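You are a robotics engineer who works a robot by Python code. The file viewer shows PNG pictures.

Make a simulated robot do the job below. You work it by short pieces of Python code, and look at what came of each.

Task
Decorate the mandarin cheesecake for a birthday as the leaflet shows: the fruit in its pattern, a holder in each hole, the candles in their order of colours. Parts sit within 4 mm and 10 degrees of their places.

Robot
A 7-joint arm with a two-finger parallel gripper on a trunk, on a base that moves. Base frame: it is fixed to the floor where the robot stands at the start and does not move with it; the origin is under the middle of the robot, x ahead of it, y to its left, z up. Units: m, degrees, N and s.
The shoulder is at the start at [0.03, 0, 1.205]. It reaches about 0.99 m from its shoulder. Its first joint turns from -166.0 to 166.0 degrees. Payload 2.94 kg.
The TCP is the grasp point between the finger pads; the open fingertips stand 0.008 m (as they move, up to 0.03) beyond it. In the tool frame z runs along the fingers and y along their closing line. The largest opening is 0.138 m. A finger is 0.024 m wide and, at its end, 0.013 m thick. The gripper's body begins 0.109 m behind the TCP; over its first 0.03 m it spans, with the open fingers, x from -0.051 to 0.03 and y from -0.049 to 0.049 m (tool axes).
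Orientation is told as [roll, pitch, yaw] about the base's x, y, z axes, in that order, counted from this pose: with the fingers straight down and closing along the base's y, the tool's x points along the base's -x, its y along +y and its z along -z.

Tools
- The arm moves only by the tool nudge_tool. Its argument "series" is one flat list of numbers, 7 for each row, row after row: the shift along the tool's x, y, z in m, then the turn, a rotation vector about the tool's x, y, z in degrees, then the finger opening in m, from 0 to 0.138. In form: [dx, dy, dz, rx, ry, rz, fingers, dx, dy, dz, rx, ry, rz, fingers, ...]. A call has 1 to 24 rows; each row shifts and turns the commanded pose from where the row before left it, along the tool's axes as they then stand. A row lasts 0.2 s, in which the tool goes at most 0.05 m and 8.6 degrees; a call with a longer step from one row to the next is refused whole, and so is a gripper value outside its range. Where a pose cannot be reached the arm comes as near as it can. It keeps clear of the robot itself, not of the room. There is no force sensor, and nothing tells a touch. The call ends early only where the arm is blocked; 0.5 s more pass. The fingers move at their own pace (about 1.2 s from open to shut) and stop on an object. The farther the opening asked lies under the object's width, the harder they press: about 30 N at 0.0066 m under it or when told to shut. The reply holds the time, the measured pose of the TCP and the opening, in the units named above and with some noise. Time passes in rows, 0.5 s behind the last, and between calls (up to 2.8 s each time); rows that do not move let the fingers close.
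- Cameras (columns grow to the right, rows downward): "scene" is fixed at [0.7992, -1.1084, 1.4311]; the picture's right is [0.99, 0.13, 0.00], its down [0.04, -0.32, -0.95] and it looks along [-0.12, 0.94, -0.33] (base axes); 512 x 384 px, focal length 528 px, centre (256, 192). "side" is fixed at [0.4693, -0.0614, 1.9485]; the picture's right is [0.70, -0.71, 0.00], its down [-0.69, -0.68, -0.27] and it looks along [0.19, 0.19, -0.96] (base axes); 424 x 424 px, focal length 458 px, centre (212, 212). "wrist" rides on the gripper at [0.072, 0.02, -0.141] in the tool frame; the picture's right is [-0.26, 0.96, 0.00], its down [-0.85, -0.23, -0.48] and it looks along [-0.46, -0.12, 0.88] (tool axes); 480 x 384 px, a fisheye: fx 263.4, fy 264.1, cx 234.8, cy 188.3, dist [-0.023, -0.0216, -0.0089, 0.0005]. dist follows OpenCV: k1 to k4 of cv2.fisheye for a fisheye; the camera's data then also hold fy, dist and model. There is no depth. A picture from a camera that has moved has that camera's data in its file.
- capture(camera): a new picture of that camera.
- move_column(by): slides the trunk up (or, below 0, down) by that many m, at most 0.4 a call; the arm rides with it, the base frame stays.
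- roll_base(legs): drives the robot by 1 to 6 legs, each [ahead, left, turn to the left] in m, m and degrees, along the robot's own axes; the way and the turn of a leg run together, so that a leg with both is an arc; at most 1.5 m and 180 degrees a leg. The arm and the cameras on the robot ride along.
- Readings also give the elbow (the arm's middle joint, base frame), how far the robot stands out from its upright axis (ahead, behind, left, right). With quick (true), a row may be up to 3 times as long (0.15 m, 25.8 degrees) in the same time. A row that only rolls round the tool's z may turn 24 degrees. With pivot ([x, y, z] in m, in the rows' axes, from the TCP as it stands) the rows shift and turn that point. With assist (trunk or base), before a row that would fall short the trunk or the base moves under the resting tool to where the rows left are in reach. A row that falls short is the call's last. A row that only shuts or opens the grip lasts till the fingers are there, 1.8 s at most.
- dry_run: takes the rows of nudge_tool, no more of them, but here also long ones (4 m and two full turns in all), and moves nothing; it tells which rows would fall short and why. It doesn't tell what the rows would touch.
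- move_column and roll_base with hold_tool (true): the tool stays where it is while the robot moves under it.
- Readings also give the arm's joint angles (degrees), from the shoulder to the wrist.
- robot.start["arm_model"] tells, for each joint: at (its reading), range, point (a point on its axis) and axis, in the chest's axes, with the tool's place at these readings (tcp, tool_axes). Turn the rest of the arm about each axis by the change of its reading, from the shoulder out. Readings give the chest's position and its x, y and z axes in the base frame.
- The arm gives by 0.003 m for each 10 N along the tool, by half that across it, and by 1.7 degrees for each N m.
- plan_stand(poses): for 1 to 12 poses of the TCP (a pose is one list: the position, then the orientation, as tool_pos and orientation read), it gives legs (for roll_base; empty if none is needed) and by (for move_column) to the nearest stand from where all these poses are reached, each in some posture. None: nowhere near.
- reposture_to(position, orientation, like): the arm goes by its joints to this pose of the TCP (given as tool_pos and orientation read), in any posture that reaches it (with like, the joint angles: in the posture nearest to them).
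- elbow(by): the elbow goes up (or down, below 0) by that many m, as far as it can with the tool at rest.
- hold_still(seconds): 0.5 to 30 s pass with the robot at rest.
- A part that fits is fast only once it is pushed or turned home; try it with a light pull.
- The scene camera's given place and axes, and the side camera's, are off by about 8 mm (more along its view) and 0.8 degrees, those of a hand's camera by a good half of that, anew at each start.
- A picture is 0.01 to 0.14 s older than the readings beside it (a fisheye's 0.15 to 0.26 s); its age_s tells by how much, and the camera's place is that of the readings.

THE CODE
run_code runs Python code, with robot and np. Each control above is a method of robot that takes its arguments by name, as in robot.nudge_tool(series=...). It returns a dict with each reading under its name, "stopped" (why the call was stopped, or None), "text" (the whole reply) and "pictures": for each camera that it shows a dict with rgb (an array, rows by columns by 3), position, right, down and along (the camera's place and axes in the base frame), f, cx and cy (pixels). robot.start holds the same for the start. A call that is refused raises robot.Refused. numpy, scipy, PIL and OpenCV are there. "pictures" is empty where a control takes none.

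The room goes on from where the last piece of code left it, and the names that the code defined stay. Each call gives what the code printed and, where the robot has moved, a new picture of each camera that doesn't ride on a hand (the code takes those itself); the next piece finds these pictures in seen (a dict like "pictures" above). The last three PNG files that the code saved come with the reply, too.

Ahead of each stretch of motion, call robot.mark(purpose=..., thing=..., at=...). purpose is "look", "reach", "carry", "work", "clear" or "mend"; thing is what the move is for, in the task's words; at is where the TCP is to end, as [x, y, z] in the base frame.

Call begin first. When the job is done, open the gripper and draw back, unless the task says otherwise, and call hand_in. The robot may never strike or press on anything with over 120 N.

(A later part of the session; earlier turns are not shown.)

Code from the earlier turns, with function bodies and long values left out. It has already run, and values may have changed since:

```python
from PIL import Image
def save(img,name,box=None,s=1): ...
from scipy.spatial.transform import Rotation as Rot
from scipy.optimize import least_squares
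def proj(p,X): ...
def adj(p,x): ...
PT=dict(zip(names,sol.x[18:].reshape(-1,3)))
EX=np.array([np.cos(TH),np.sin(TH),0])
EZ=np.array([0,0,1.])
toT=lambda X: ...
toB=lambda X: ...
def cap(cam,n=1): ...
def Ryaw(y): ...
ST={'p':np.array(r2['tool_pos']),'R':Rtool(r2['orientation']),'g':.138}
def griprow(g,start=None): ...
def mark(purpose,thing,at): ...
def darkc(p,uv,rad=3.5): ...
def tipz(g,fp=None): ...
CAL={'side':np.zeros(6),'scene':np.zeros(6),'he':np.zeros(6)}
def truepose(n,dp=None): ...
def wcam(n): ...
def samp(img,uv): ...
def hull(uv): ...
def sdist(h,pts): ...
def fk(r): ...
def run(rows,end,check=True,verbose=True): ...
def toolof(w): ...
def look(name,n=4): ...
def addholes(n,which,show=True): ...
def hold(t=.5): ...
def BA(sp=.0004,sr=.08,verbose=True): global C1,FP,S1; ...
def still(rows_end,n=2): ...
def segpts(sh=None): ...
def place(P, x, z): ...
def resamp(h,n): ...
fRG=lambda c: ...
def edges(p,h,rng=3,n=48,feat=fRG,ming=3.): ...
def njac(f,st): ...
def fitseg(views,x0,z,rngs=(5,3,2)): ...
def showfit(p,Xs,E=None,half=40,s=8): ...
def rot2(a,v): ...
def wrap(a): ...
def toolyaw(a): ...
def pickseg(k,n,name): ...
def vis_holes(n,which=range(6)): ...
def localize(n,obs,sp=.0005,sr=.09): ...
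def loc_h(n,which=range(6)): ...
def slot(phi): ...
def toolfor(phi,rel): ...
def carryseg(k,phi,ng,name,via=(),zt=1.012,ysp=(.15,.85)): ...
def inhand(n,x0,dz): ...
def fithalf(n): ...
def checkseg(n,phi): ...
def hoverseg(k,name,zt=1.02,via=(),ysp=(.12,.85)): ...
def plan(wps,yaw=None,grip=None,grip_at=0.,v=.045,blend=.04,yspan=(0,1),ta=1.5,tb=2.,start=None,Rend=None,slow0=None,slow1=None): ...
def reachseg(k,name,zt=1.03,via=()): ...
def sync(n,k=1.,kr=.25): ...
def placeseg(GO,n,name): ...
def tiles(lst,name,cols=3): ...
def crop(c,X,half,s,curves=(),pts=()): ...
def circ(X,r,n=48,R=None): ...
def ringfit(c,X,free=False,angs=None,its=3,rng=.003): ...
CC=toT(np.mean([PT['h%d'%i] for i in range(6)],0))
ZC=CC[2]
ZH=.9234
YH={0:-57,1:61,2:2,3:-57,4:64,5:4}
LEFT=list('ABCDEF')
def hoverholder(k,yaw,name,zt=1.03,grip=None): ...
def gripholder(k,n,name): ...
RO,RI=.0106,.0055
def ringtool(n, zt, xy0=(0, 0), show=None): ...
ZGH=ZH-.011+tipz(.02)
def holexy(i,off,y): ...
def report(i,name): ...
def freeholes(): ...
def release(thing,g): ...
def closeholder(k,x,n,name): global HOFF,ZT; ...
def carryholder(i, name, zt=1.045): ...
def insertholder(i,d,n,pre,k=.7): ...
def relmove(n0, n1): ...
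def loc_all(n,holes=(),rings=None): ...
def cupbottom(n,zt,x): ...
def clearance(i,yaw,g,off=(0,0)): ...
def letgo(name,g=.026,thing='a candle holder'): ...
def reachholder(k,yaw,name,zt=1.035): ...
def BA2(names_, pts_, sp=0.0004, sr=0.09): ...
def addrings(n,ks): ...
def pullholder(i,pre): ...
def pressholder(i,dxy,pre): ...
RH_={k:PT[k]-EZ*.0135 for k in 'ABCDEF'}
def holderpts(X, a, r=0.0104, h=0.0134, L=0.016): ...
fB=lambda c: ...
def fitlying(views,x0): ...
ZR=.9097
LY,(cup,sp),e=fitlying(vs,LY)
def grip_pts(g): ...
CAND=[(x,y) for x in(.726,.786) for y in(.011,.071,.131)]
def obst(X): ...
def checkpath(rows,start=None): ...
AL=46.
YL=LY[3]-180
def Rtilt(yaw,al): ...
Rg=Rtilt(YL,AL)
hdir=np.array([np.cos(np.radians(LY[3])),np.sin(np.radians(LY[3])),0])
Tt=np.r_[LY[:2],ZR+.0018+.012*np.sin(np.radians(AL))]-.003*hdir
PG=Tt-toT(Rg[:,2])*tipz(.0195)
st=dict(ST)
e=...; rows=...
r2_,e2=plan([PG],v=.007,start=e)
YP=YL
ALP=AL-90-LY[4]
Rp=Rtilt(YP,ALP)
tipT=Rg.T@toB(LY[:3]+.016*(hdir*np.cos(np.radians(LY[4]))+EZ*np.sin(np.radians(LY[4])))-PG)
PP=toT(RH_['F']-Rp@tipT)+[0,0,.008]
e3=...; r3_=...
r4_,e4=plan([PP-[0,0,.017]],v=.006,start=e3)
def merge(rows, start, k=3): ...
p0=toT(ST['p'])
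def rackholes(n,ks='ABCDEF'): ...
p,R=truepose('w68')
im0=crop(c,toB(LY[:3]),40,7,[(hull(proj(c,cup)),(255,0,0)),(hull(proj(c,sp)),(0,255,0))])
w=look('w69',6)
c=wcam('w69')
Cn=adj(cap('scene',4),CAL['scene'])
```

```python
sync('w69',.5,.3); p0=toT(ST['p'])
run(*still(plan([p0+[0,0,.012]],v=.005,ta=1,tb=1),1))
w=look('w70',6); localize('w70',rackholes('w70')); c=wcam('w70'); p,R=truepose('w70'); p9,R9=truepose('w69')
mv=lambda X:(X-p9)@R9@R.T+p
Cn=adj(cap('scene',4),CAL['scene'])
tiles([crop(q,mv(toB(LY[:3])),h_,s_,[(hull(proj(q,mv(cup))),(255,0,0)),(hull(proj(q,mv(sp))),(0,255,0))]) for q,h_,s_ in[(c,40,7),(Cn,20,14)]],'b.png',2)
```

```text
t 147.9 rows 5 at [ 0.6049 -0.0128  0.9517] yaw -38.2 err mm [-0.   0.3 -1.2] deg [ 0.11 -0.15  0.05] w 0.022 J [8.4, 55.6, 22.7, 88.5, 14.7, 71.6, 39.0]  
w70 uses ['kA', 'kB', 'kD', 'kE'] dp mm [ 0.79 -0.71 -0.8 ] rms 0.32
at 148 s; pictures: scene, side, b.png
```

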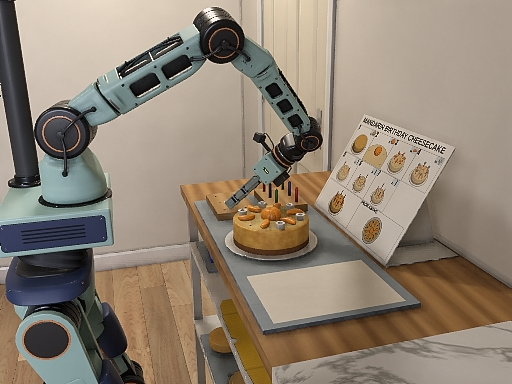

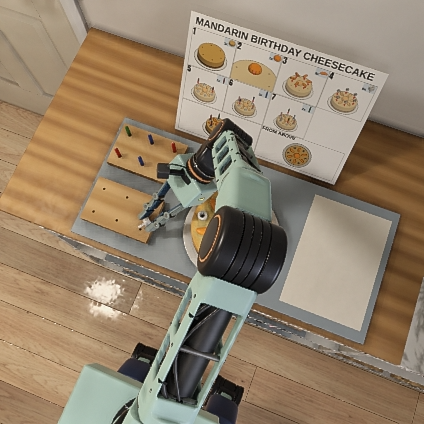

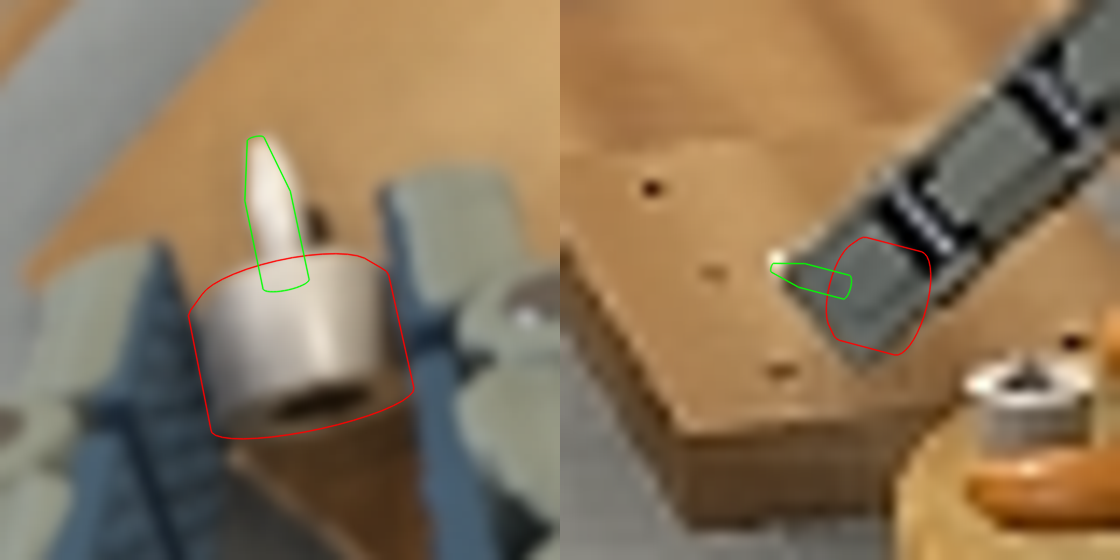

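```python
a0=R9.T@toB(hdir*np.cos(np.radians(LY[4]))+EZ*np.sin(np.radians(LY[4]))); X0_=R9.T@(toB(LY[:3])-p9)
IH0=np.r_[X0_,np.degrees(np.arctan2(a0[0],a0[2])),np.degrees(np.arcsin(a0[1]))]; print(IH0)
def axisT(x): b,g=np.radians(x[3:5]); return np.array([np.sin(b)*np.cos(g),np.sin(g),np.cos(b)*np.cos(g)])
def fitheld(n,x0,prior,extra=()):
    c=wcam(n); p,R=truepose(n); x=np.array(x0,float); geo=lambda x:holderpts(p+R@x[:3],R@axisT(x))
    fW=lambda c:np.minimum(c[...,0],c[...,2])*1.4-.55*c[...,0]
    for rng in(3,2,1.5):
        cu,sp_=geo(x); hc,hs=hull(proj(c,cu)),hull(proj(c,sp_)); ec=edges(c,hc,rng,60,fW,5); es=edges(c,hs,rng,40,fW,5)
        ec=ec[sdist(hs,ec)<-2.5]; es=es[sdist(hc,es)<-2]
        def f(x):
            cu,sp_=geo(x); return np.r_[(sdist(hull(proj(c,cu)),ec)+x[5])/.4,(sdist(hull(proj(c,sp_)),es)+x[5])/.3,(x[:5]-prior)/[.0008,.0008,.0008,3,3],x[5]/.4]
        s=least_squares(f,np.r_[x[:5],0.],jac=njac(f,[1e-4]*3+[.3,.3,.05]),x_scale=[.001]*3+[3,3,1],loss='soft_l1',f_scale=1); x=s.x[:5]
    cu,sp_=geo(x); print(n,'in hand',(x[:3]*1e3).round(2),x[3:].round(1),'tip',((x[:3]+.016*axisT(x))*1e3).round(2),'blur %.2f'%s.x[5])
    return x,crop(c,p+R@x[:3],36,8,[(hull(proj(c,cu)),(255,0,0)),(hull(proj(c,sp_)),(0,255,0))],[(np.r_[ec,es],(0,0,255))])
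IH,im=fitheld('w70',IH0,IH0); Image.fromarray(im).save('a.png')
```

```text
[ 0.0031 -0.0009  0.0311 51.3905 -0.0102]
w70 in hand [ 2.72 -0.17 31.26] [49.9 -0.7] tip [14.95 -0.37 41.58] blur 0.21
at 148 s; pictures: a.png
```

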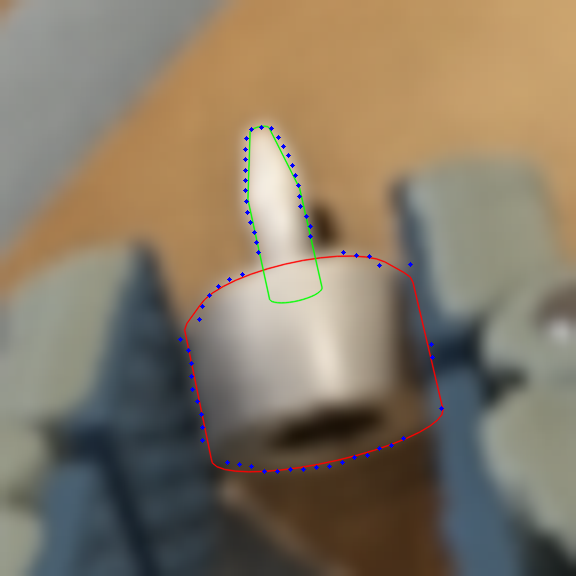

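```python
sync('w70',.5,.3); p0=toT(ST['p']); ALP=-50.5; Rp=Rtilt(YP,ALP); tipT=IH[:3]+.016*axisT(IH)
PP=toT(PT['kF']-Rp@tipT)+[0,0,.008]; mark('mend','the fallen candle holder',PP-[0,0,.017])
rows,e=still(plan([p0+[0,0,.04],PP+[0,0,.035],PP],yaw=YP,Rend=Ryaw(YP)[:,1]*np.radians(ALP),v=.02,blend=.022,yspan=(.004,-.014),slow1=(.01,.005),tb=1.5),2)
checkpath(rows); run(rows,e)
w=look('w71',6); localize('w71',rackholes('w71')); c=wcam('w71'); p,R=truepose('w71'); save(w['rgb'],'a.png',None,2)
IH,im=fitheld('w71',IH,IH); tipT=IH[:3]+.016*axisT(IH); print('tip to hole',(toT(PT['kF']-p-R@tipT)*1e3).round(2),'axis',toT(R@axisT(IH)))
Cn=adj(cap('scene',6),CAL['scene']); Sn=adj(cap('side',4),CAL['side']); cu,sp_=holderpts(p+R@IH[:3],R@axisT(IH))
tiles([crop(c,p+R@tipT,36,8,[(hull(proj(c,cu)),(255,0,0)),(hull(proj(c,sp_)),(0,255,0)),(proj(c,circ(PT['kF'],.0022)),(0,0,255))]),crop(Cn,p+R@tipT,18,16,[(hull(proj(Cn,cu)),(255,0,0)),(hull(proj(Cn,sp_)),(0,255,0))],[(proj(Cn,PT['kF']),(0,0,255))]),crop(Sn,p+R@tipT,18,16,[(hull(proj(Sn,cu)),(255,0,0))],[(proj(Sn,PT['kF']),(0,0,255))])],'b.png',3)
```

```text
cake [29, 48, 55, 61, 68, 76, 84, 89, 94, 99, 103, 104, 103, 103, 103, 103, 103, 103]
cand [66, 75, 82, 88, 94, 101, 108, 115, 121, 126, 129, 130, 130, 130, 130, 130, 130, 130]
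rack [20, 27, 35, 43, 50, 54, 54, 53, 52, 50, 45, 38, 31, 26, 21, 20, 20, 20]
leaf [151, 191, 211, 231, 242, 247, 251, 256, 261, 265, 267, 266, 263, 260, 258, 257, 257, 257]
t 151.6 rows 18 at [0.5562 0.026  0.955 ] yaw -38.4 err mm [-1.3 -0.  -0.7] deg [0.25 0.2  0.17] w 0.022 J [-75.7, 42.0, -14.2, 122.2, -59.4, 47.5, 154.8]  
w71 uses ['kA', 'kB', 'kC', 'kD', 'kE', 'kF'] dp mm [-0.38  1.38 -0.35] rms 0.64
w71 in hand [ 3.57 -0.59 31.37] [34.3 -5.2] tip [12.55 -2.05 44.53] blur 0.04
tip to hole [-0.04  1.94 -6.84] axis [ 0.1583 -0.2397 -0.9579]
at 152 s; pictures: scene, side, a.png, b.png
```

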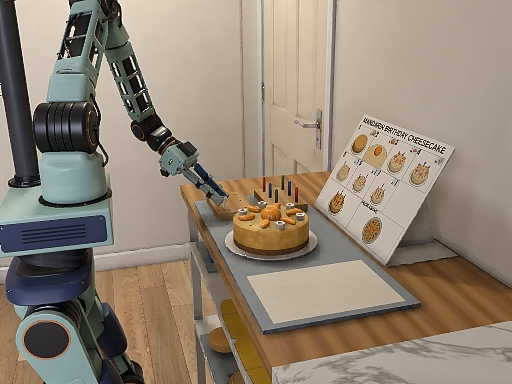

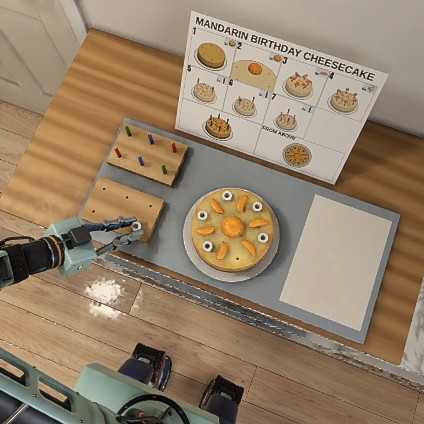

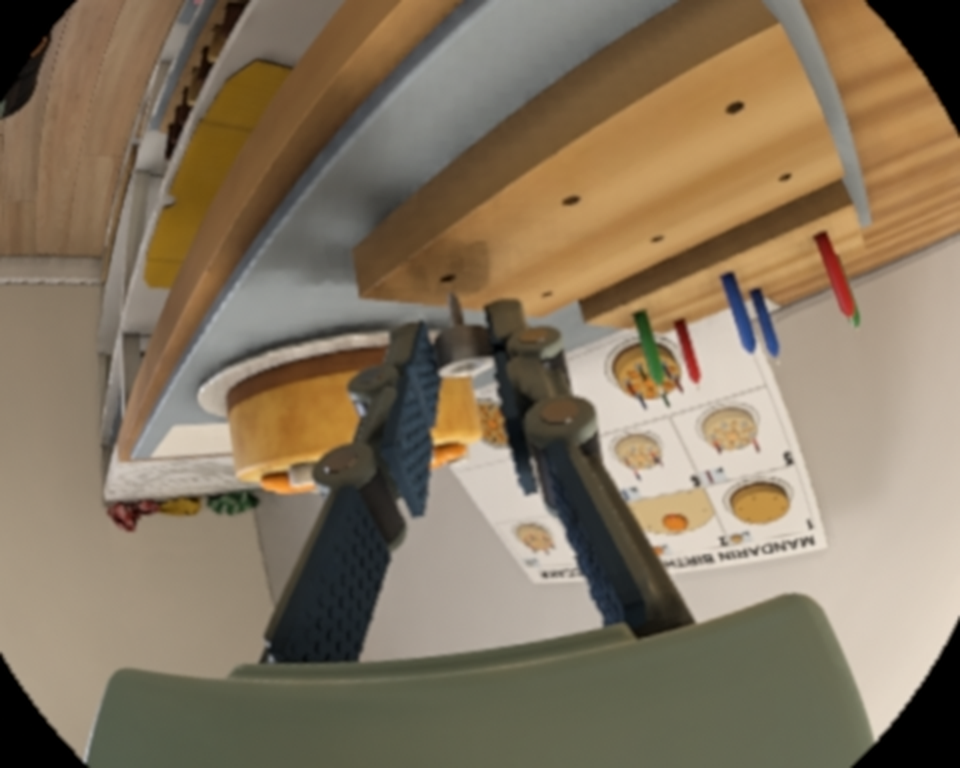

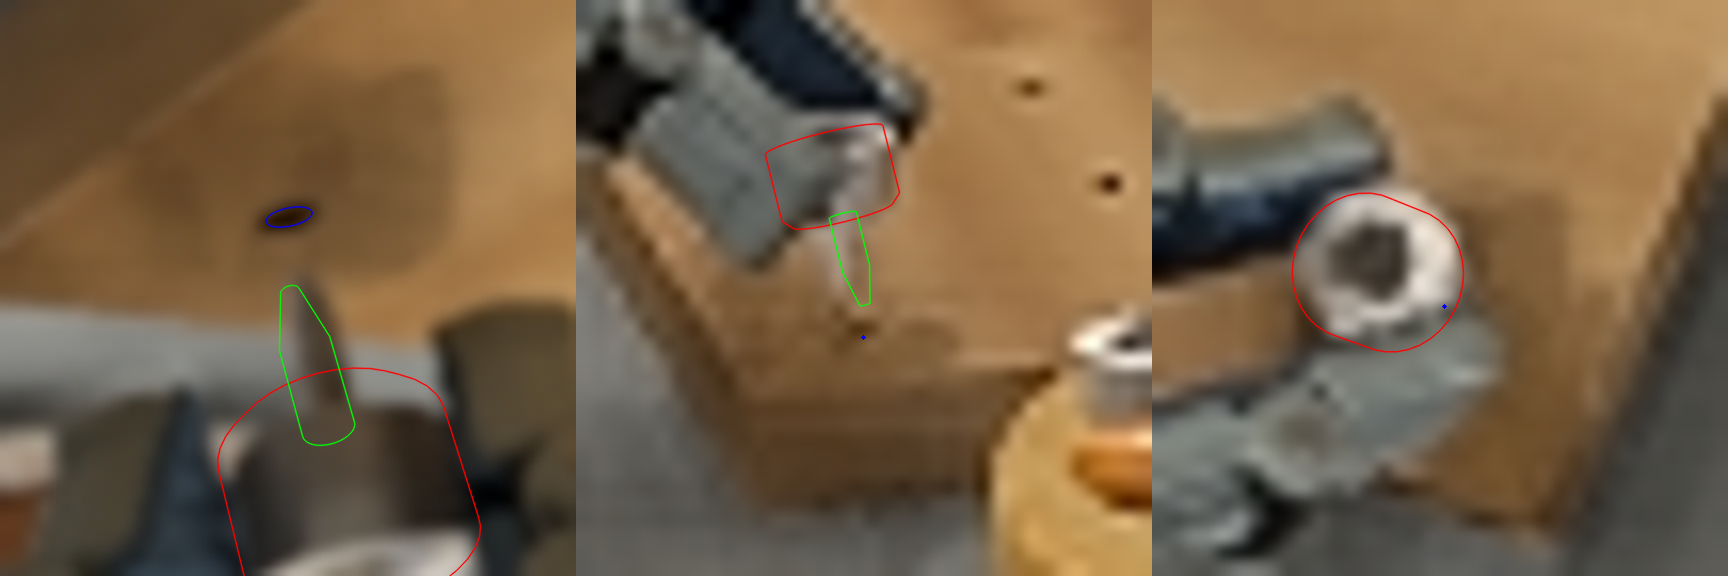

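```python
IH=np.array([.00272,-.00017,.03126,49.9,-.7]); tipT=IH[:3]+.016*axisT(IH); print('tip to hole',(toT(PT['kF']-p-R@tipT)*1e3).round(2),'axis',toT(R@axisT(IH)))
def overlay(n,IH,name='b.png'):
    c=wcam(n); p,R=truepose(n); a=R@axisT(IH); X=p+R@IH[:3]; cu,sp_=holderpts(X,a); u=np.cross(a,EX); u/=np.linalg.norm(u); Ra=np.c_[u,np.cross(a,u),a]
    g=lambda q:dict(q,rgb=np.clip(q['rgb']*1.5,0,255))
    cv=lambda q:[(hull(proj(q,cu)),(255,0,0)),(hull(proj(q,sp_)),(0,255,0)),(proj(q,circ(X-a*.0134,RI,R=Ra)),(255,0,255)),(proj(q,circ(PT['kF'],.0022)),(0,0,255))]
    tiles([crop(g(c),X,34,9,cv(c)),crop(Cn,X+a*.005,17,18,cv(Cn)),crop(Sn,X,17,18,cv(Sn)),crop(g(c),X,34,9),crop(Cn,X+a*.005,17,18),crop(Sn,X,17,18)],name,3)
overlay('w71',IH)
for k in 'BCE': print(k,(darkc(Cn,proj(Cn,PT['k'+k])[0],2)-proj(Cn,PT['k'+k])[0]).round(2),(darkc(Sn,proj(Sn,PT['k'+k])[0],2)-proj(Sn,PT['k'+k])[0]).round(2))
```

```text
tip to hole [ 1.91 -1.76 -6.89] axis [-0.003  -0.0116 -0.9999]
B [-0.08 -0.46] [-0.15 -0.03]
C [-0.15 -0.27] [0.1  0.03]
E [0.32 0.19] [-0.03 -0.18]
at 152 s; pictures: b.png
```

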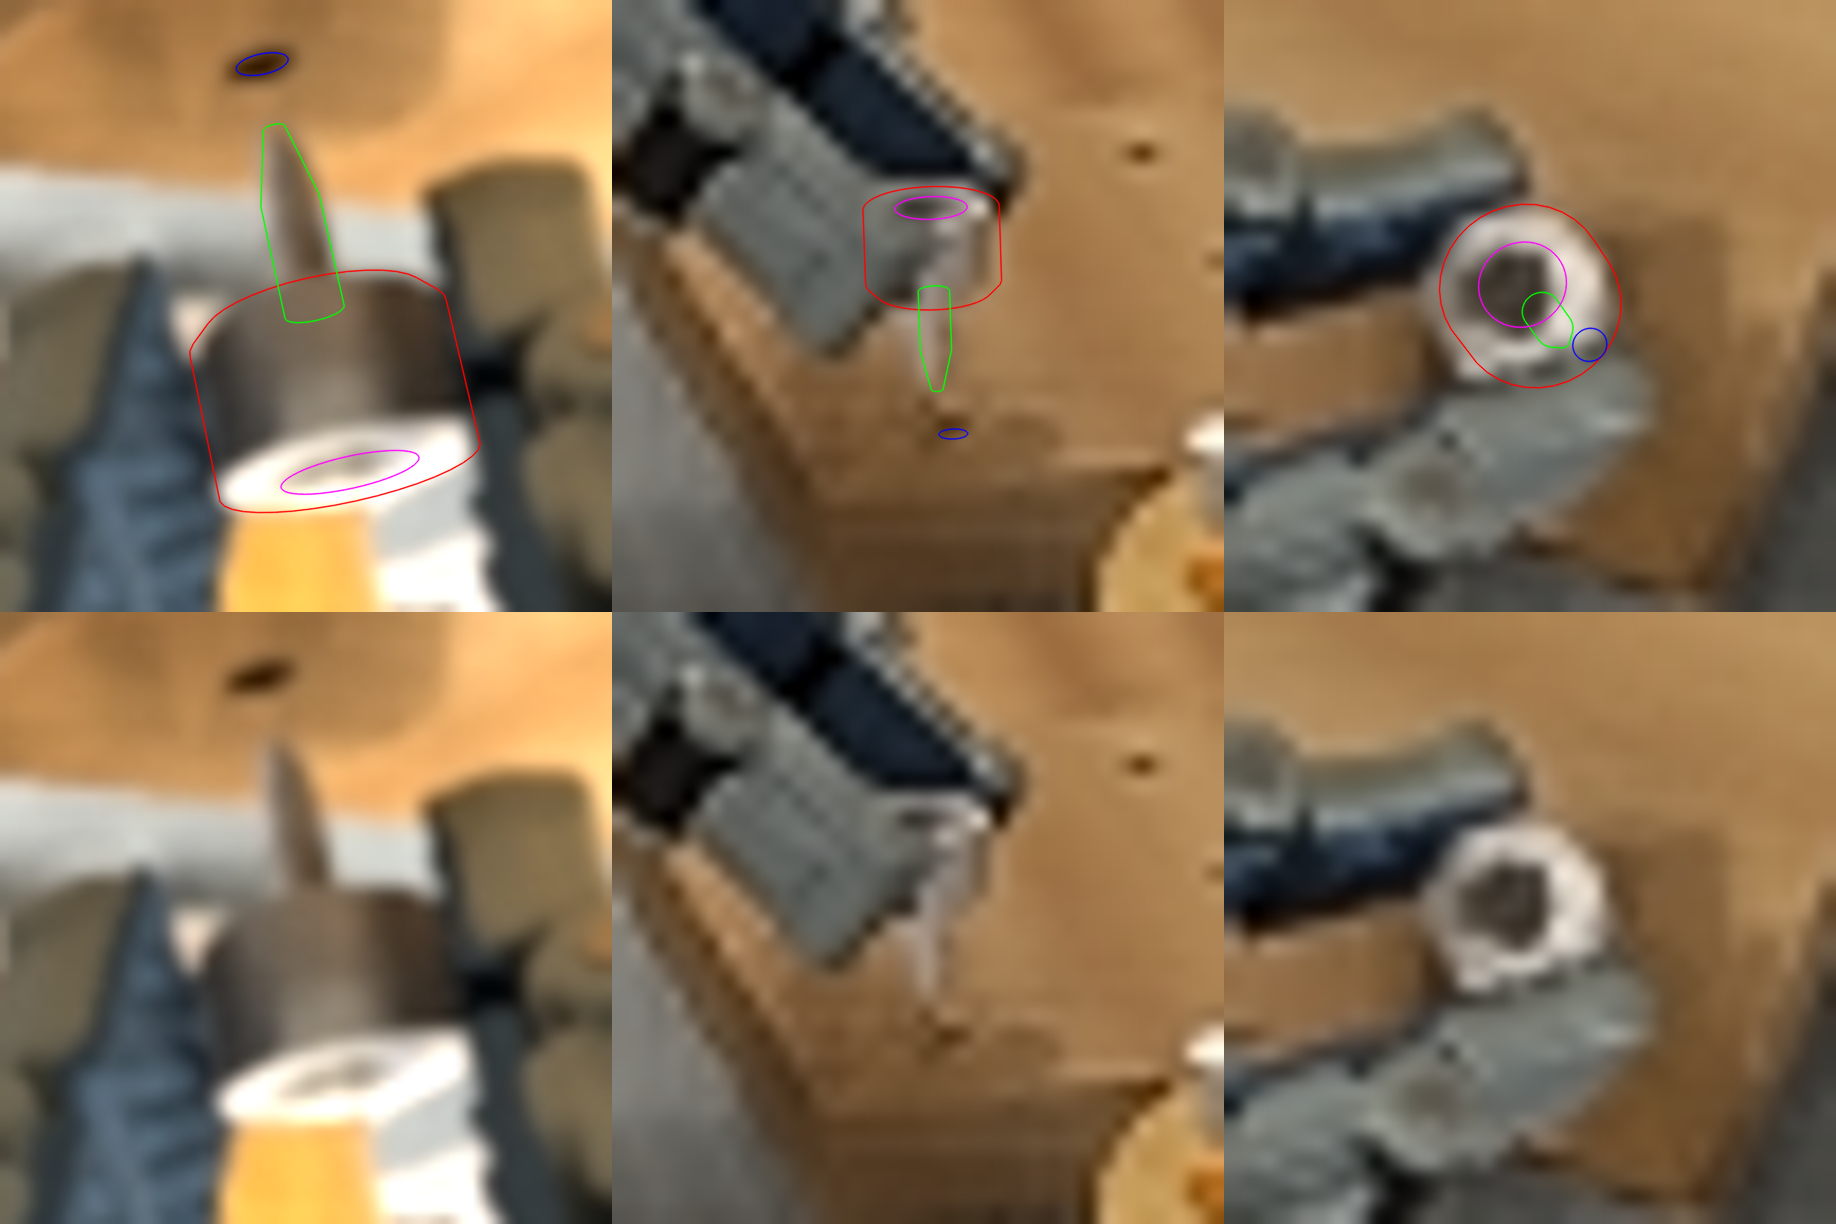

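```python
IH[:3]+=R.T@toB([-.0012,.0007,.0003]); tipT=IH[:3]+.016*axisT(IH); d=toT(PT['kF']-p-R@tipT); print(d)
sync('w71',1.,.3); p0=toT(ST['p'])
run(*still(plan([p0+d+[0,0,.002]],v=.004,ta=1,tb=1),2))
w=look('w72',6); localize('w72',rackholes('w72','ABCDE')); p,R=truepose('w72'); print('tip to hole',(toT(PT['kF']-p-R@tipT)*1e3).round(2),'axis',toT(R@axisT(IH)))
Cn=adj(cap('scene',6),CAL['scene']); Sn=adj(cap('side',4),CAL['side']); overlay('w72',IH)
corner=toT(p+R@np.array([.012,0,tipz(.022)])); print('corner above rack mm',(corner[2]-ZR)*1e3)
```

```text
[ 0.0031 -0.0025 -0.0072]
t 152.7 rows 5 at [0.5588 0.0239 0.9501] yaw -38.5 err mm [ 0.  -1.2  0.6] deg [0.2  0.1  0.09] w 0.022 J [-75.5, 42.8, -14.6, 122.1, -60.1, 46.7, 155.5]  
w72 uses ['kA', 'kB', 'kC', 'kD', 'kE'] dp mm [-0.99  0.98 -1.27] rms 0.48
tip to hole [ 1.12 -0.15 -1.43] axis [-0.0024 -0.0116 -0.9999]
corner above rack mm 11.049529882000254
at 153 s; pictures: scene, side, b.png
```

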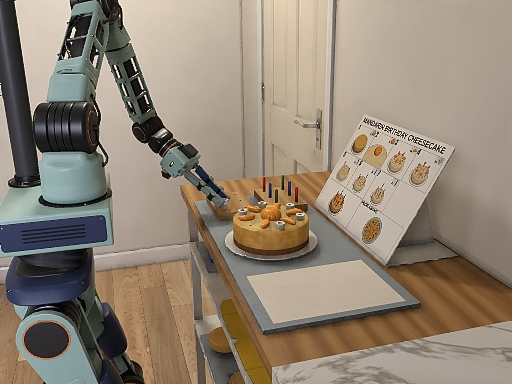

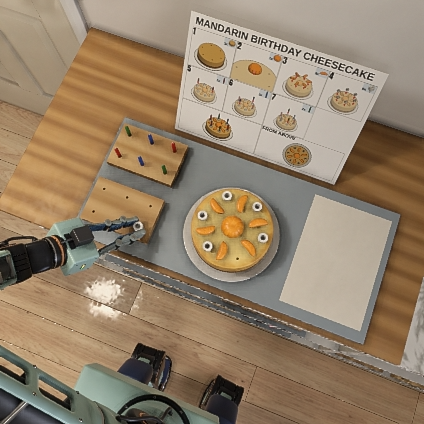

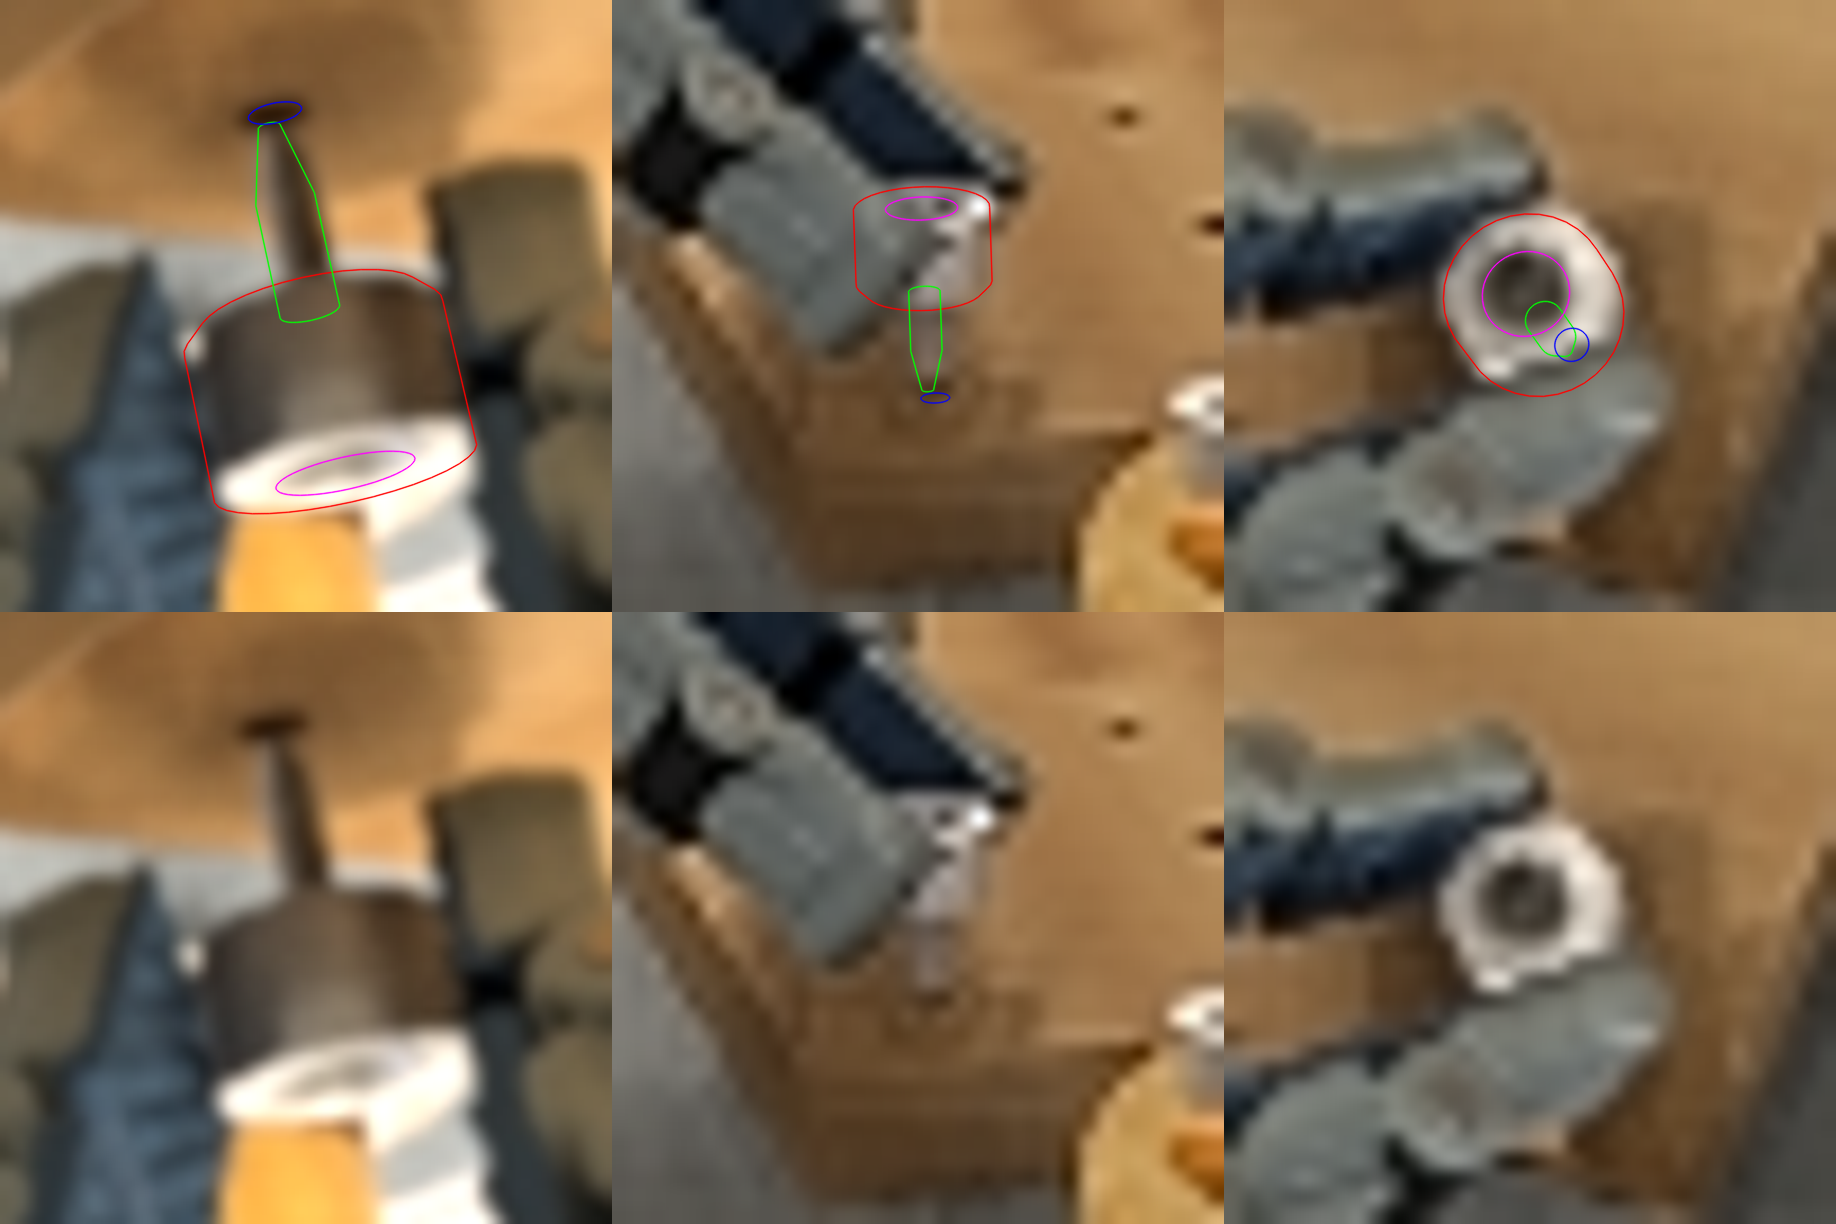

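```python
sync('w72',1.,.3); p0=toT(ST['p'])
run(*still(plan([p0+[.001,-.0003,-.0012],p0+[.001,-.0003,-.0055]],v=.003,blend=.001,ta=1,tb=1),2))
w=look('w73',6); localize('w73',rackholes('w73','ABCDE')); p,R=truepose('w73'); print('tip to hole',(toT(PT['kF']-p-R@tipT)*1e3).round(2))
Cn=adj(cap('scene',6),CAL['scene']); Sn=adj(cap('side',4),CAL['side']); overlay('w73',IH)
corner=toT(p+R@np.array([.012,0,tipz(.022)])); print('corner above rack mm',(corner[2]-ZR)*1e3)
```

```text
t 153.8 rows 5 at [0.5595 0.0232 0.9464] yaw -38.4 err mm [ 0.8 -1.8  3. ] deg [0.07 0.15 0.  ] w 0.022 J [-75.3, 43.5, -14.7, 121.9, -60.2, 46.3, 155.7]  
w73 uses ['kA', 'kB', 'kC', 'kD', 'kE'] dp mm [-0.41  0.79 -1.21] rms 0.57
tip to hole [-0.4   0.86  2.21]
corner above rack mm 7.417358255121687
at 154 s; pictures: scene, side, b.png
```

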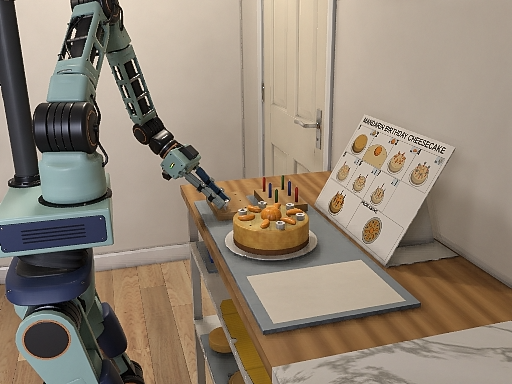

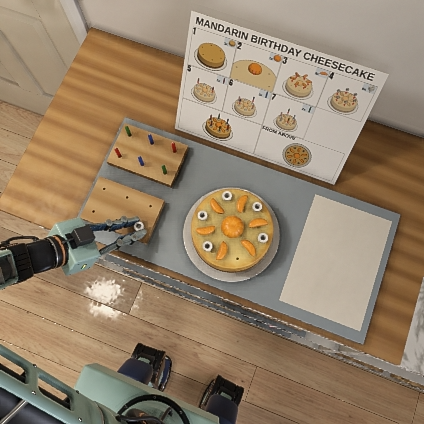

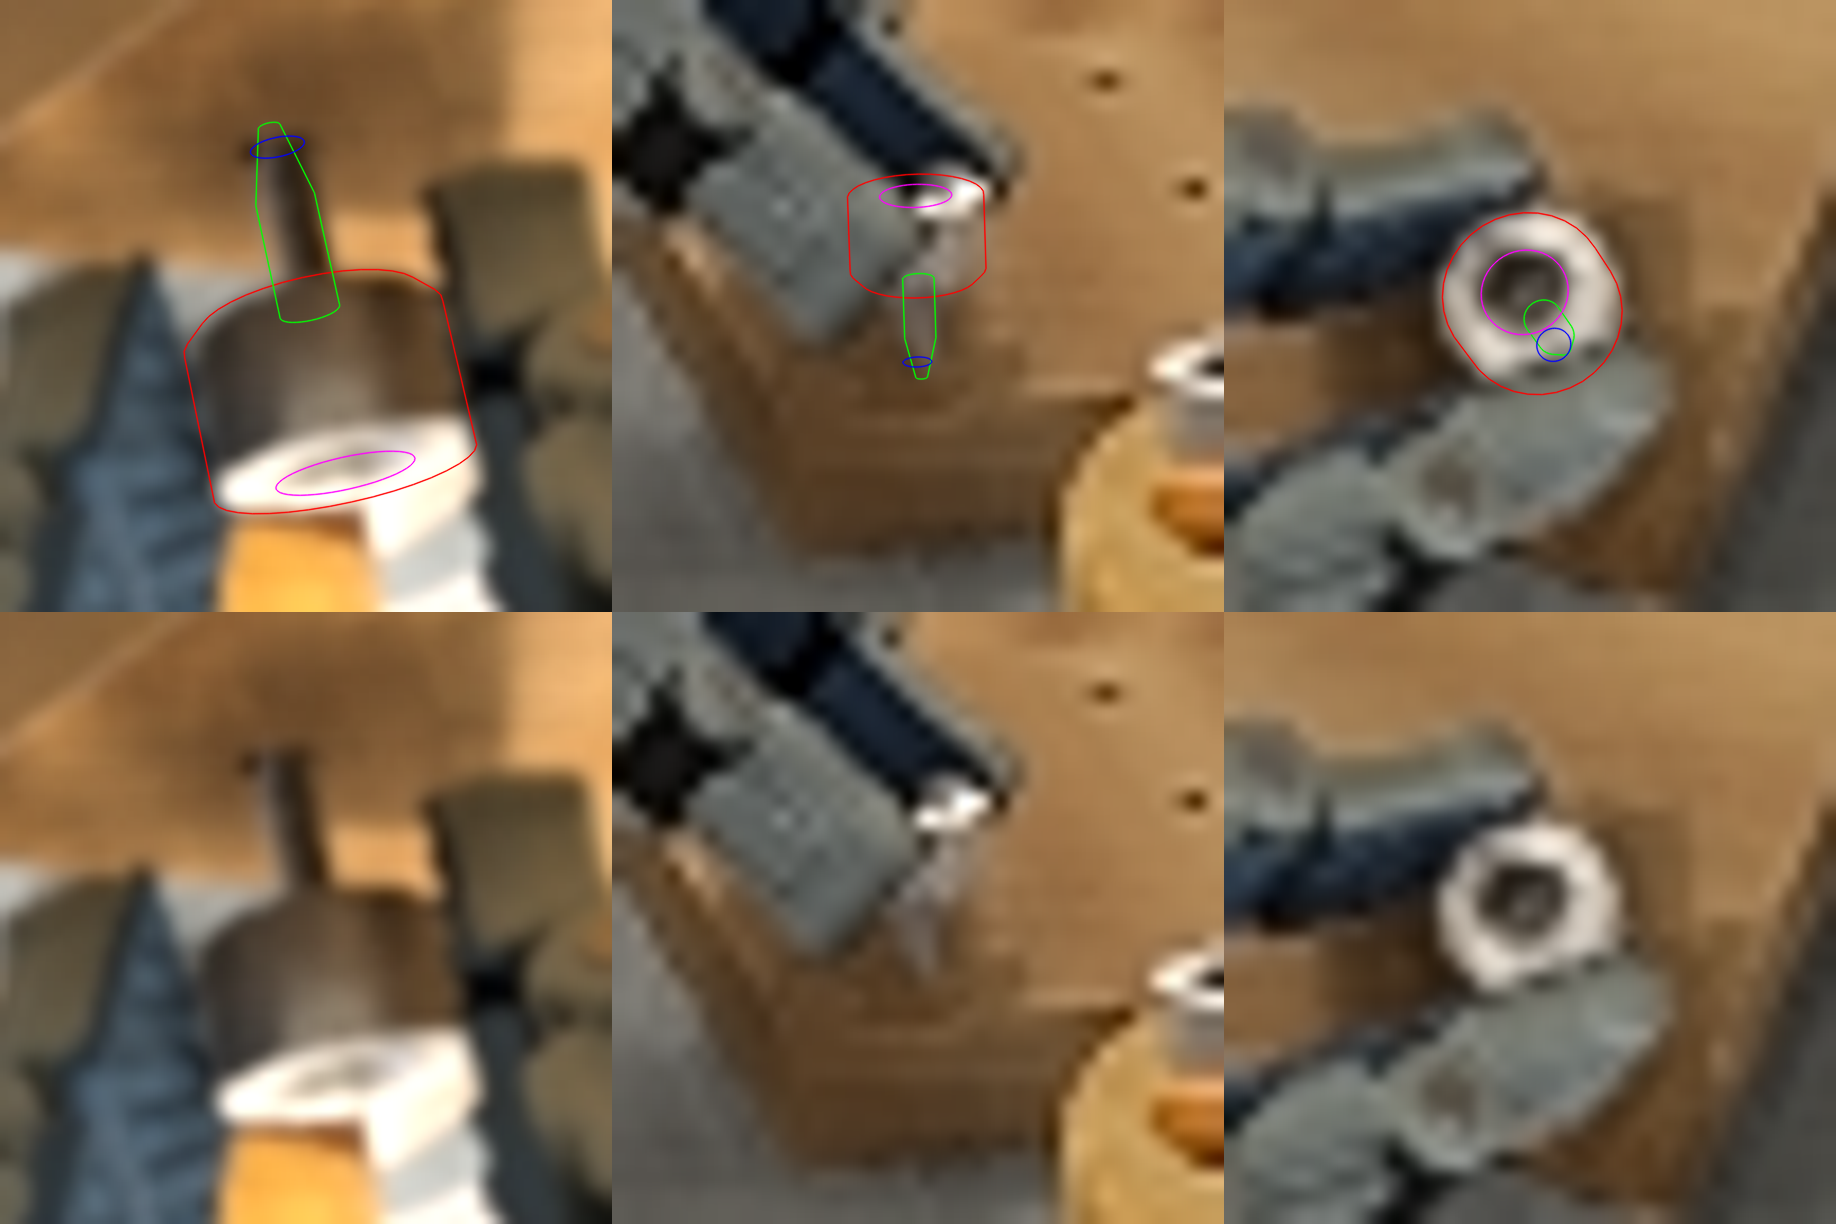

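```python
p0=toT(ST['p'])
run(*still(plan([p0+[-.0006,.0005,-.003]],v=.003,ta=1,tb=1),2))
w=look('w74',6); localize('w74',rackholes('w74','ABCDE')); p,R=truepose('w74'); print('tip to hole',(toT(PT['kF']-p-R@tipT)*1e3).round(2))
Cn=adj(cap('scene',6),CAL['scene']); Sn=adj(cap('side',4),CAL['side']); overlay('w74',IH)
corner=toT(p+R@np.array([.012,0,tipz(.022)])); print('corner above rack mm',(corner[2]-ZR)*1e3)
```

```text
t 154.7 rows 4 at [0.5593 0.0245 0.9433] yaw -38.5 err mm [ 1.2 -1.   2.9] deg [ 0.13  0.24 -0.1 ] w 0.022 J [-75.4, 44.0, -14.6, 121.6, -60.2, 46.2, 156.0]  
w74 uses ['kA', 'kB', 'kD', 'kE'] dp mm [-0.8   0.92 -0.61] rms 0.52
tip to hole [ 0.68 -0.61  5.16]
corner above rack mm 4.47045863741935
at 155 s; pictures: scene, side, b.png
```

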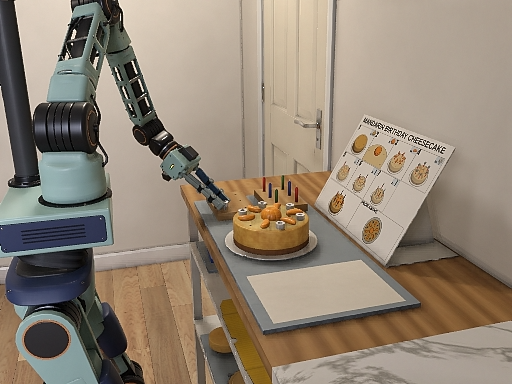

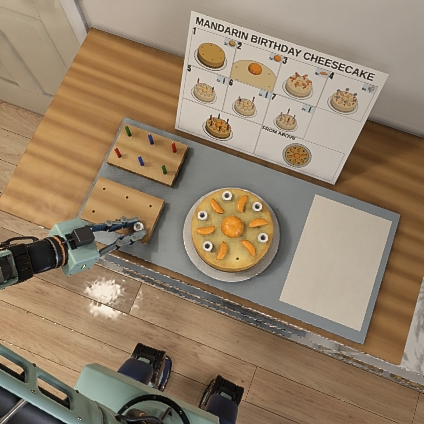

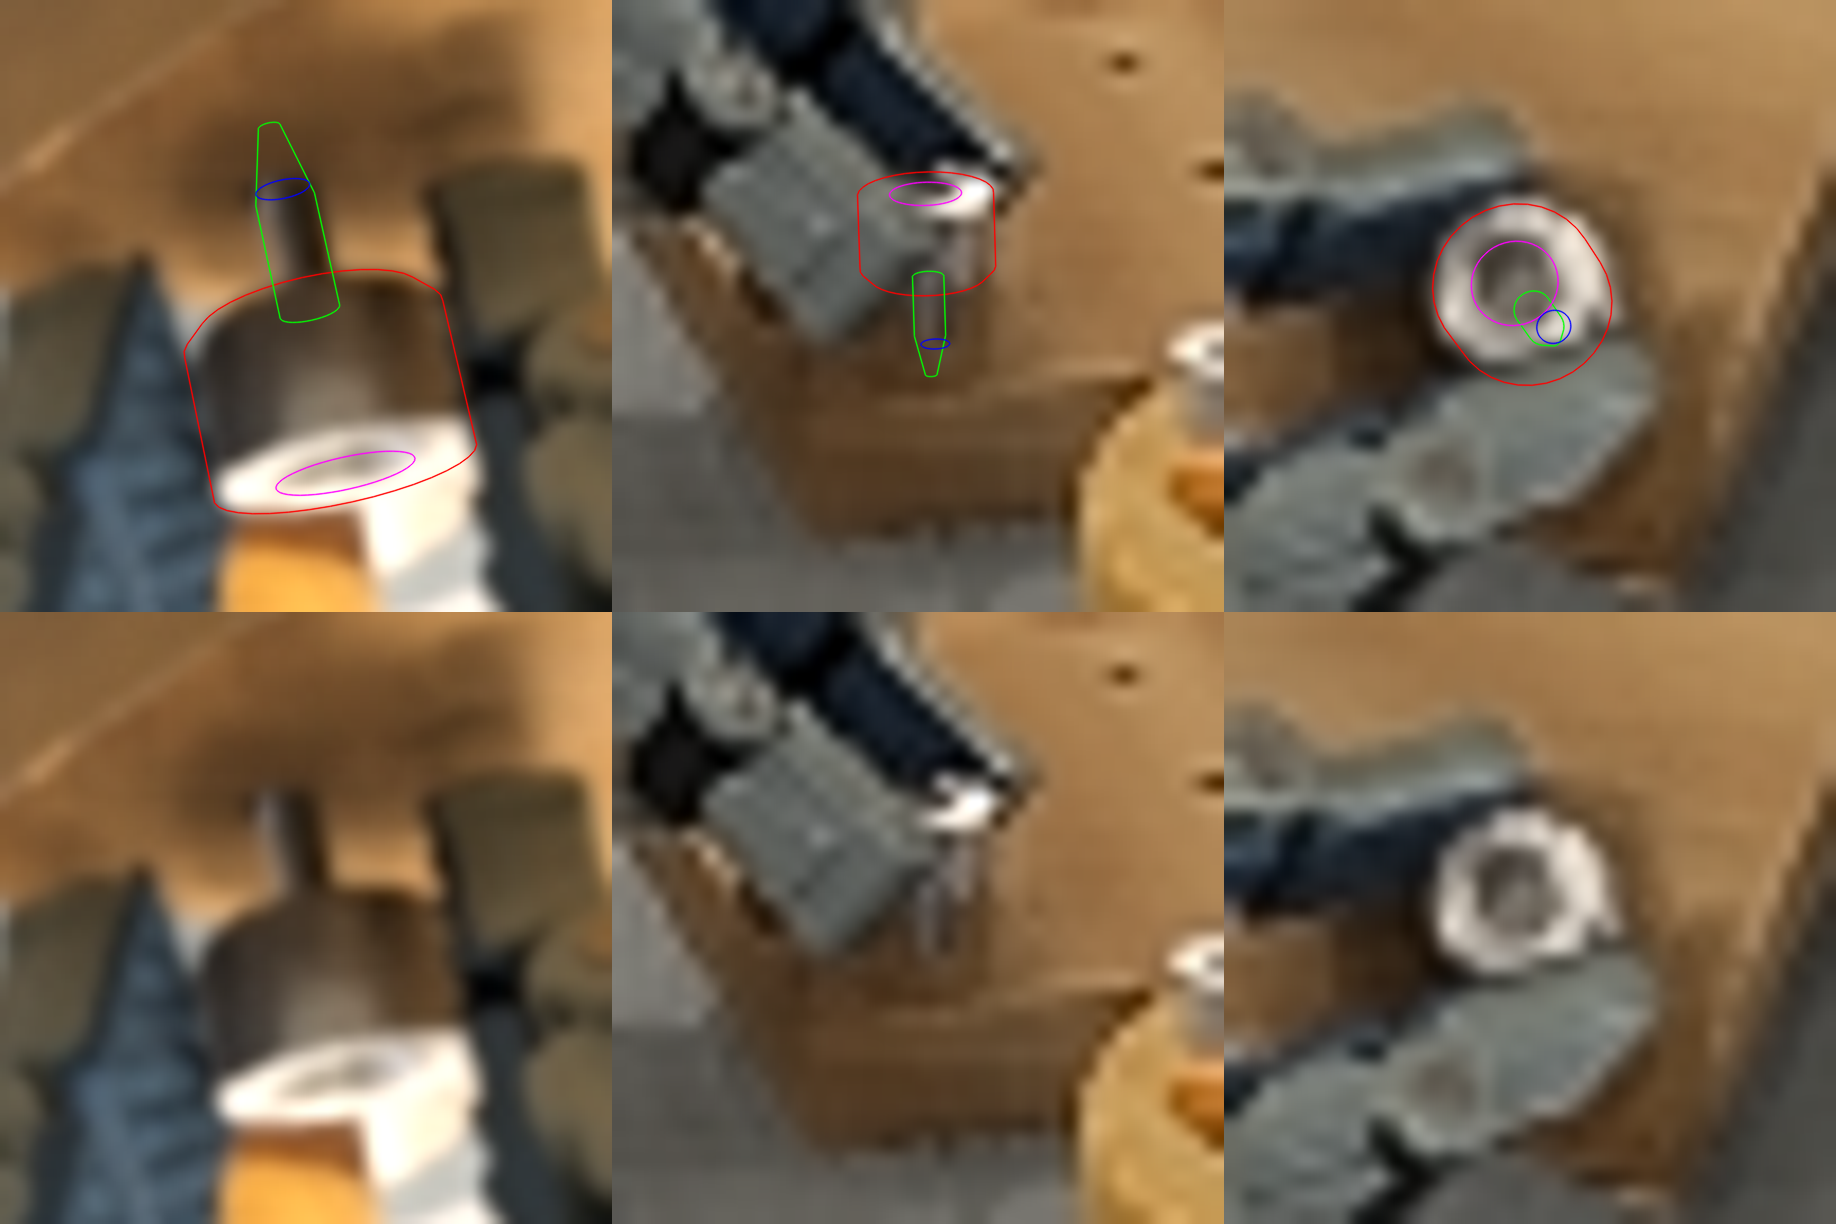

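```python
p0=toT(ST['p'])
rows,e=still(plan([p0+[.0002,-.0002,-.0036]],v=.003,ta=1,tb=1),1); run(rows,e)
run(*still(griprow(.029),1))
w=look('w75',6); localize('w75',rackholes('w75','ABCDE')); p,R=truepose('w75'); print('tip to hole',(toT(PT['kF']-p-R@tipT)*1e3).round(2))
Cn=adj(cap('scene',6),CAL['scene']); Sn=adj(cap('side',4),CAL['side']); c=wcam('w75'); cu,sp_=holderpts(PT['kF'],-EZ)
tiles([crop(dict(q,rgb=np.clip(q['rgb']*1.4,0,255)),PT['kF']+EZ*.008,h_,s_,[(hull(proj(q,cu)),(255,0,0))]) for q,h_,s_ in[(c,34,9),(Cn,17,18),(Sn,17,18)]],'b.png',3)
```

```text
t 155.6 rows 4 at [0.559  0.0243 0.9395] yaw -38.4 err mm [ 0.8 -1.   2.7] deg [0.11 0.12 0.08] w 0.022 J [-75.5, 44.5, -14.6, 121.5, -60.3, 46.0, 156.4]  
t 156.4 rows 2 at [0.5599 0.025  0.9401] yaw -38.6 err mm [ 1.7 -0.3  3.2] deg [ 0.03 -0.15  0.07] w 0.0292 J [-75.6, 44.7, -14.7, 121.3, -60.4, 46.1, 156.6]  
w75 uses ['kA', 'kB', 'kD', 'kE'] dp mm [-0.45  0.93 -1.13] rms 0.60
tip to hole [-0.91 -0.83  8.44]
at 156 s; pictures: scene, side, b.png
```

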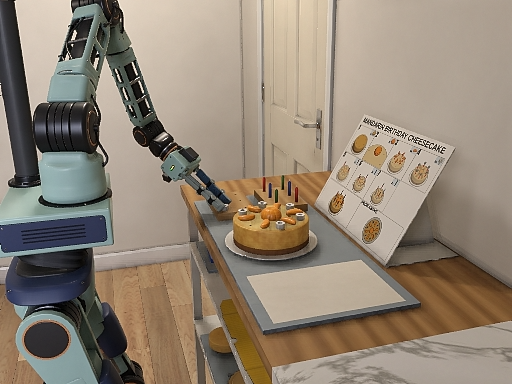

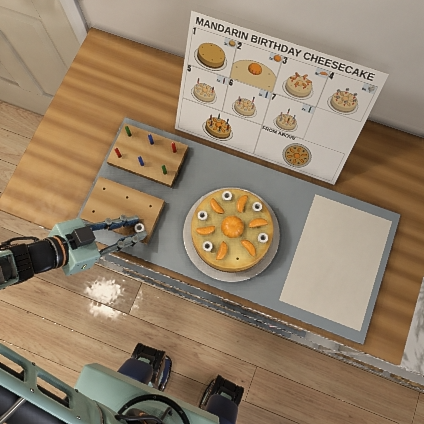

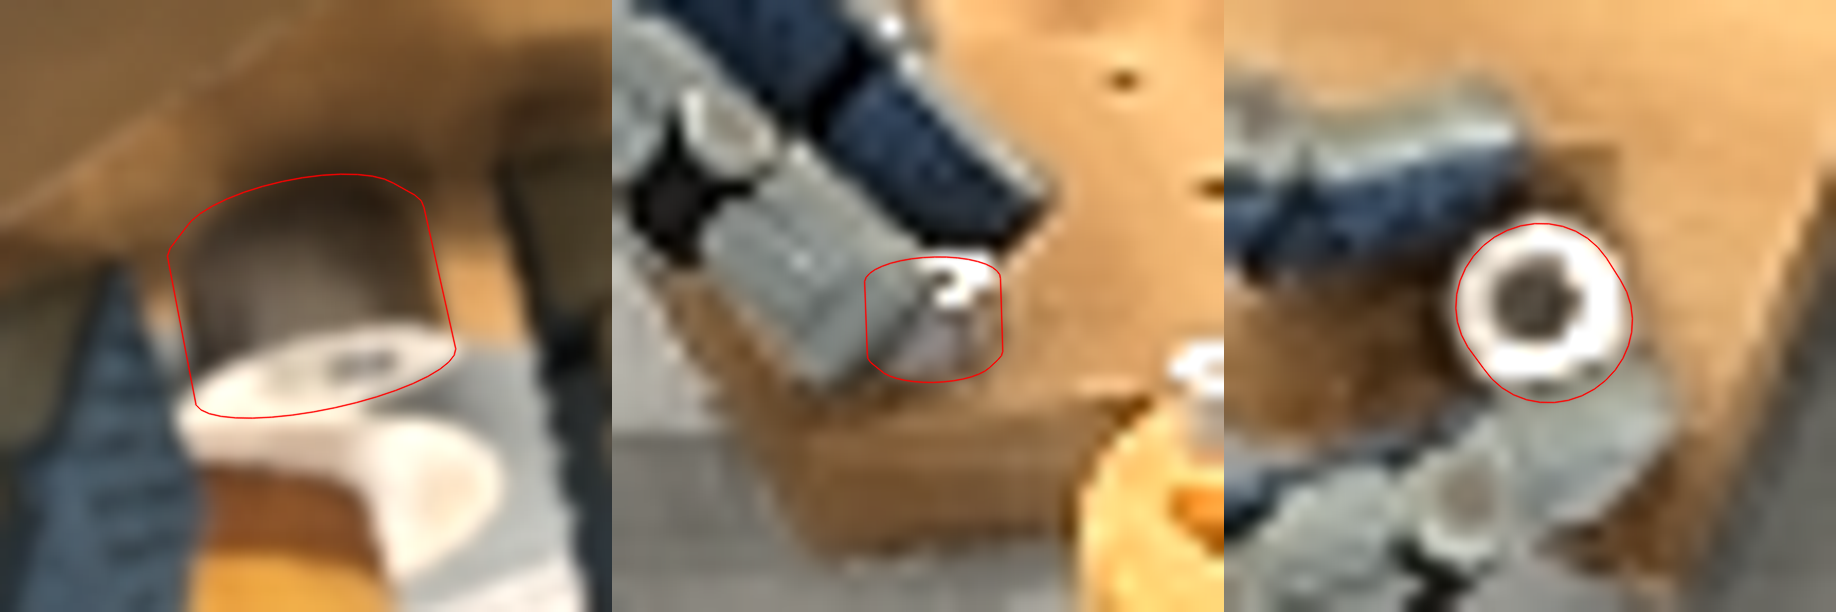

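```python
sync('w75',.5,.3); PT['F']=PT['kF']+EZ*(ZH-ZR); LEFT.append('F'); x=toT(PT['F']); p0=toT(ST['p'])
mark('reach','a candle holder',[x[0],x[1],ZGH])
rows,e=still(plan([p0+[0,0,.03],[x[0],x[1],ZGH+.035],[x[0],x[1],ZGH+.0003]],yaw=YH[3],v=.02,blend=.015,yspan=(.010,-.016),ta=1,tb=1.5,slow1=(.012,.007),grip=.032,grip_at=.1),2)
checkpath(rows); run(rows,e)
w=look('w76'); localize('w76',rackholes('w76','ABCDE')); p,R=truepose('w76'); x,im=ringtool('w76',toT(p)[2]-ZH,(R.T@(PT['F']-p))[:2]); print('grip depth mm',(ZH-toT(p)[2]+tipz(.02))*1e3)
Image.fromarray(im).save('b.png'); save(w['rgb'],'a.png',None,2)
```

```text
cake [98, 99, 100, 99, 97, 94, 94, 95, 95, 95, 95, 95, 95]
cand [124, 124, 123, 121, 116, 109, 105, 104, 104, 104, 104, 104, 104]
rack [11, 17, 23, 29, 32, 32, 27, 21, 14, 8, 6, 6, 6]
leaf [247, 249, 251, 251, 249, 244, 239, 236, 232, 229, 228, 228, 228]
t 159.1 rows 13 at [0.576  0.0098 0.9437] yaw -56.9 err mm [ 1.1 -1.9  1.5] deg [ 0.   -0.03  0.07] w 0.0318 J [-21.1, 30.9, 10.5, 118.5, -10.4, 31.4, 95.0]  
w76 uses ['kA', 'kB', 'kC', 'kE'] dp mm [-0.34  0.35 -0.46] rms 0.39
w76 ring in tool mm [ 1.99 -0.06] radii [11.32  5.3 ] rms 0.25
grip depth mm 9.47824598873944
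at 159 s; pictures: scene, side, b.png, a.png
```

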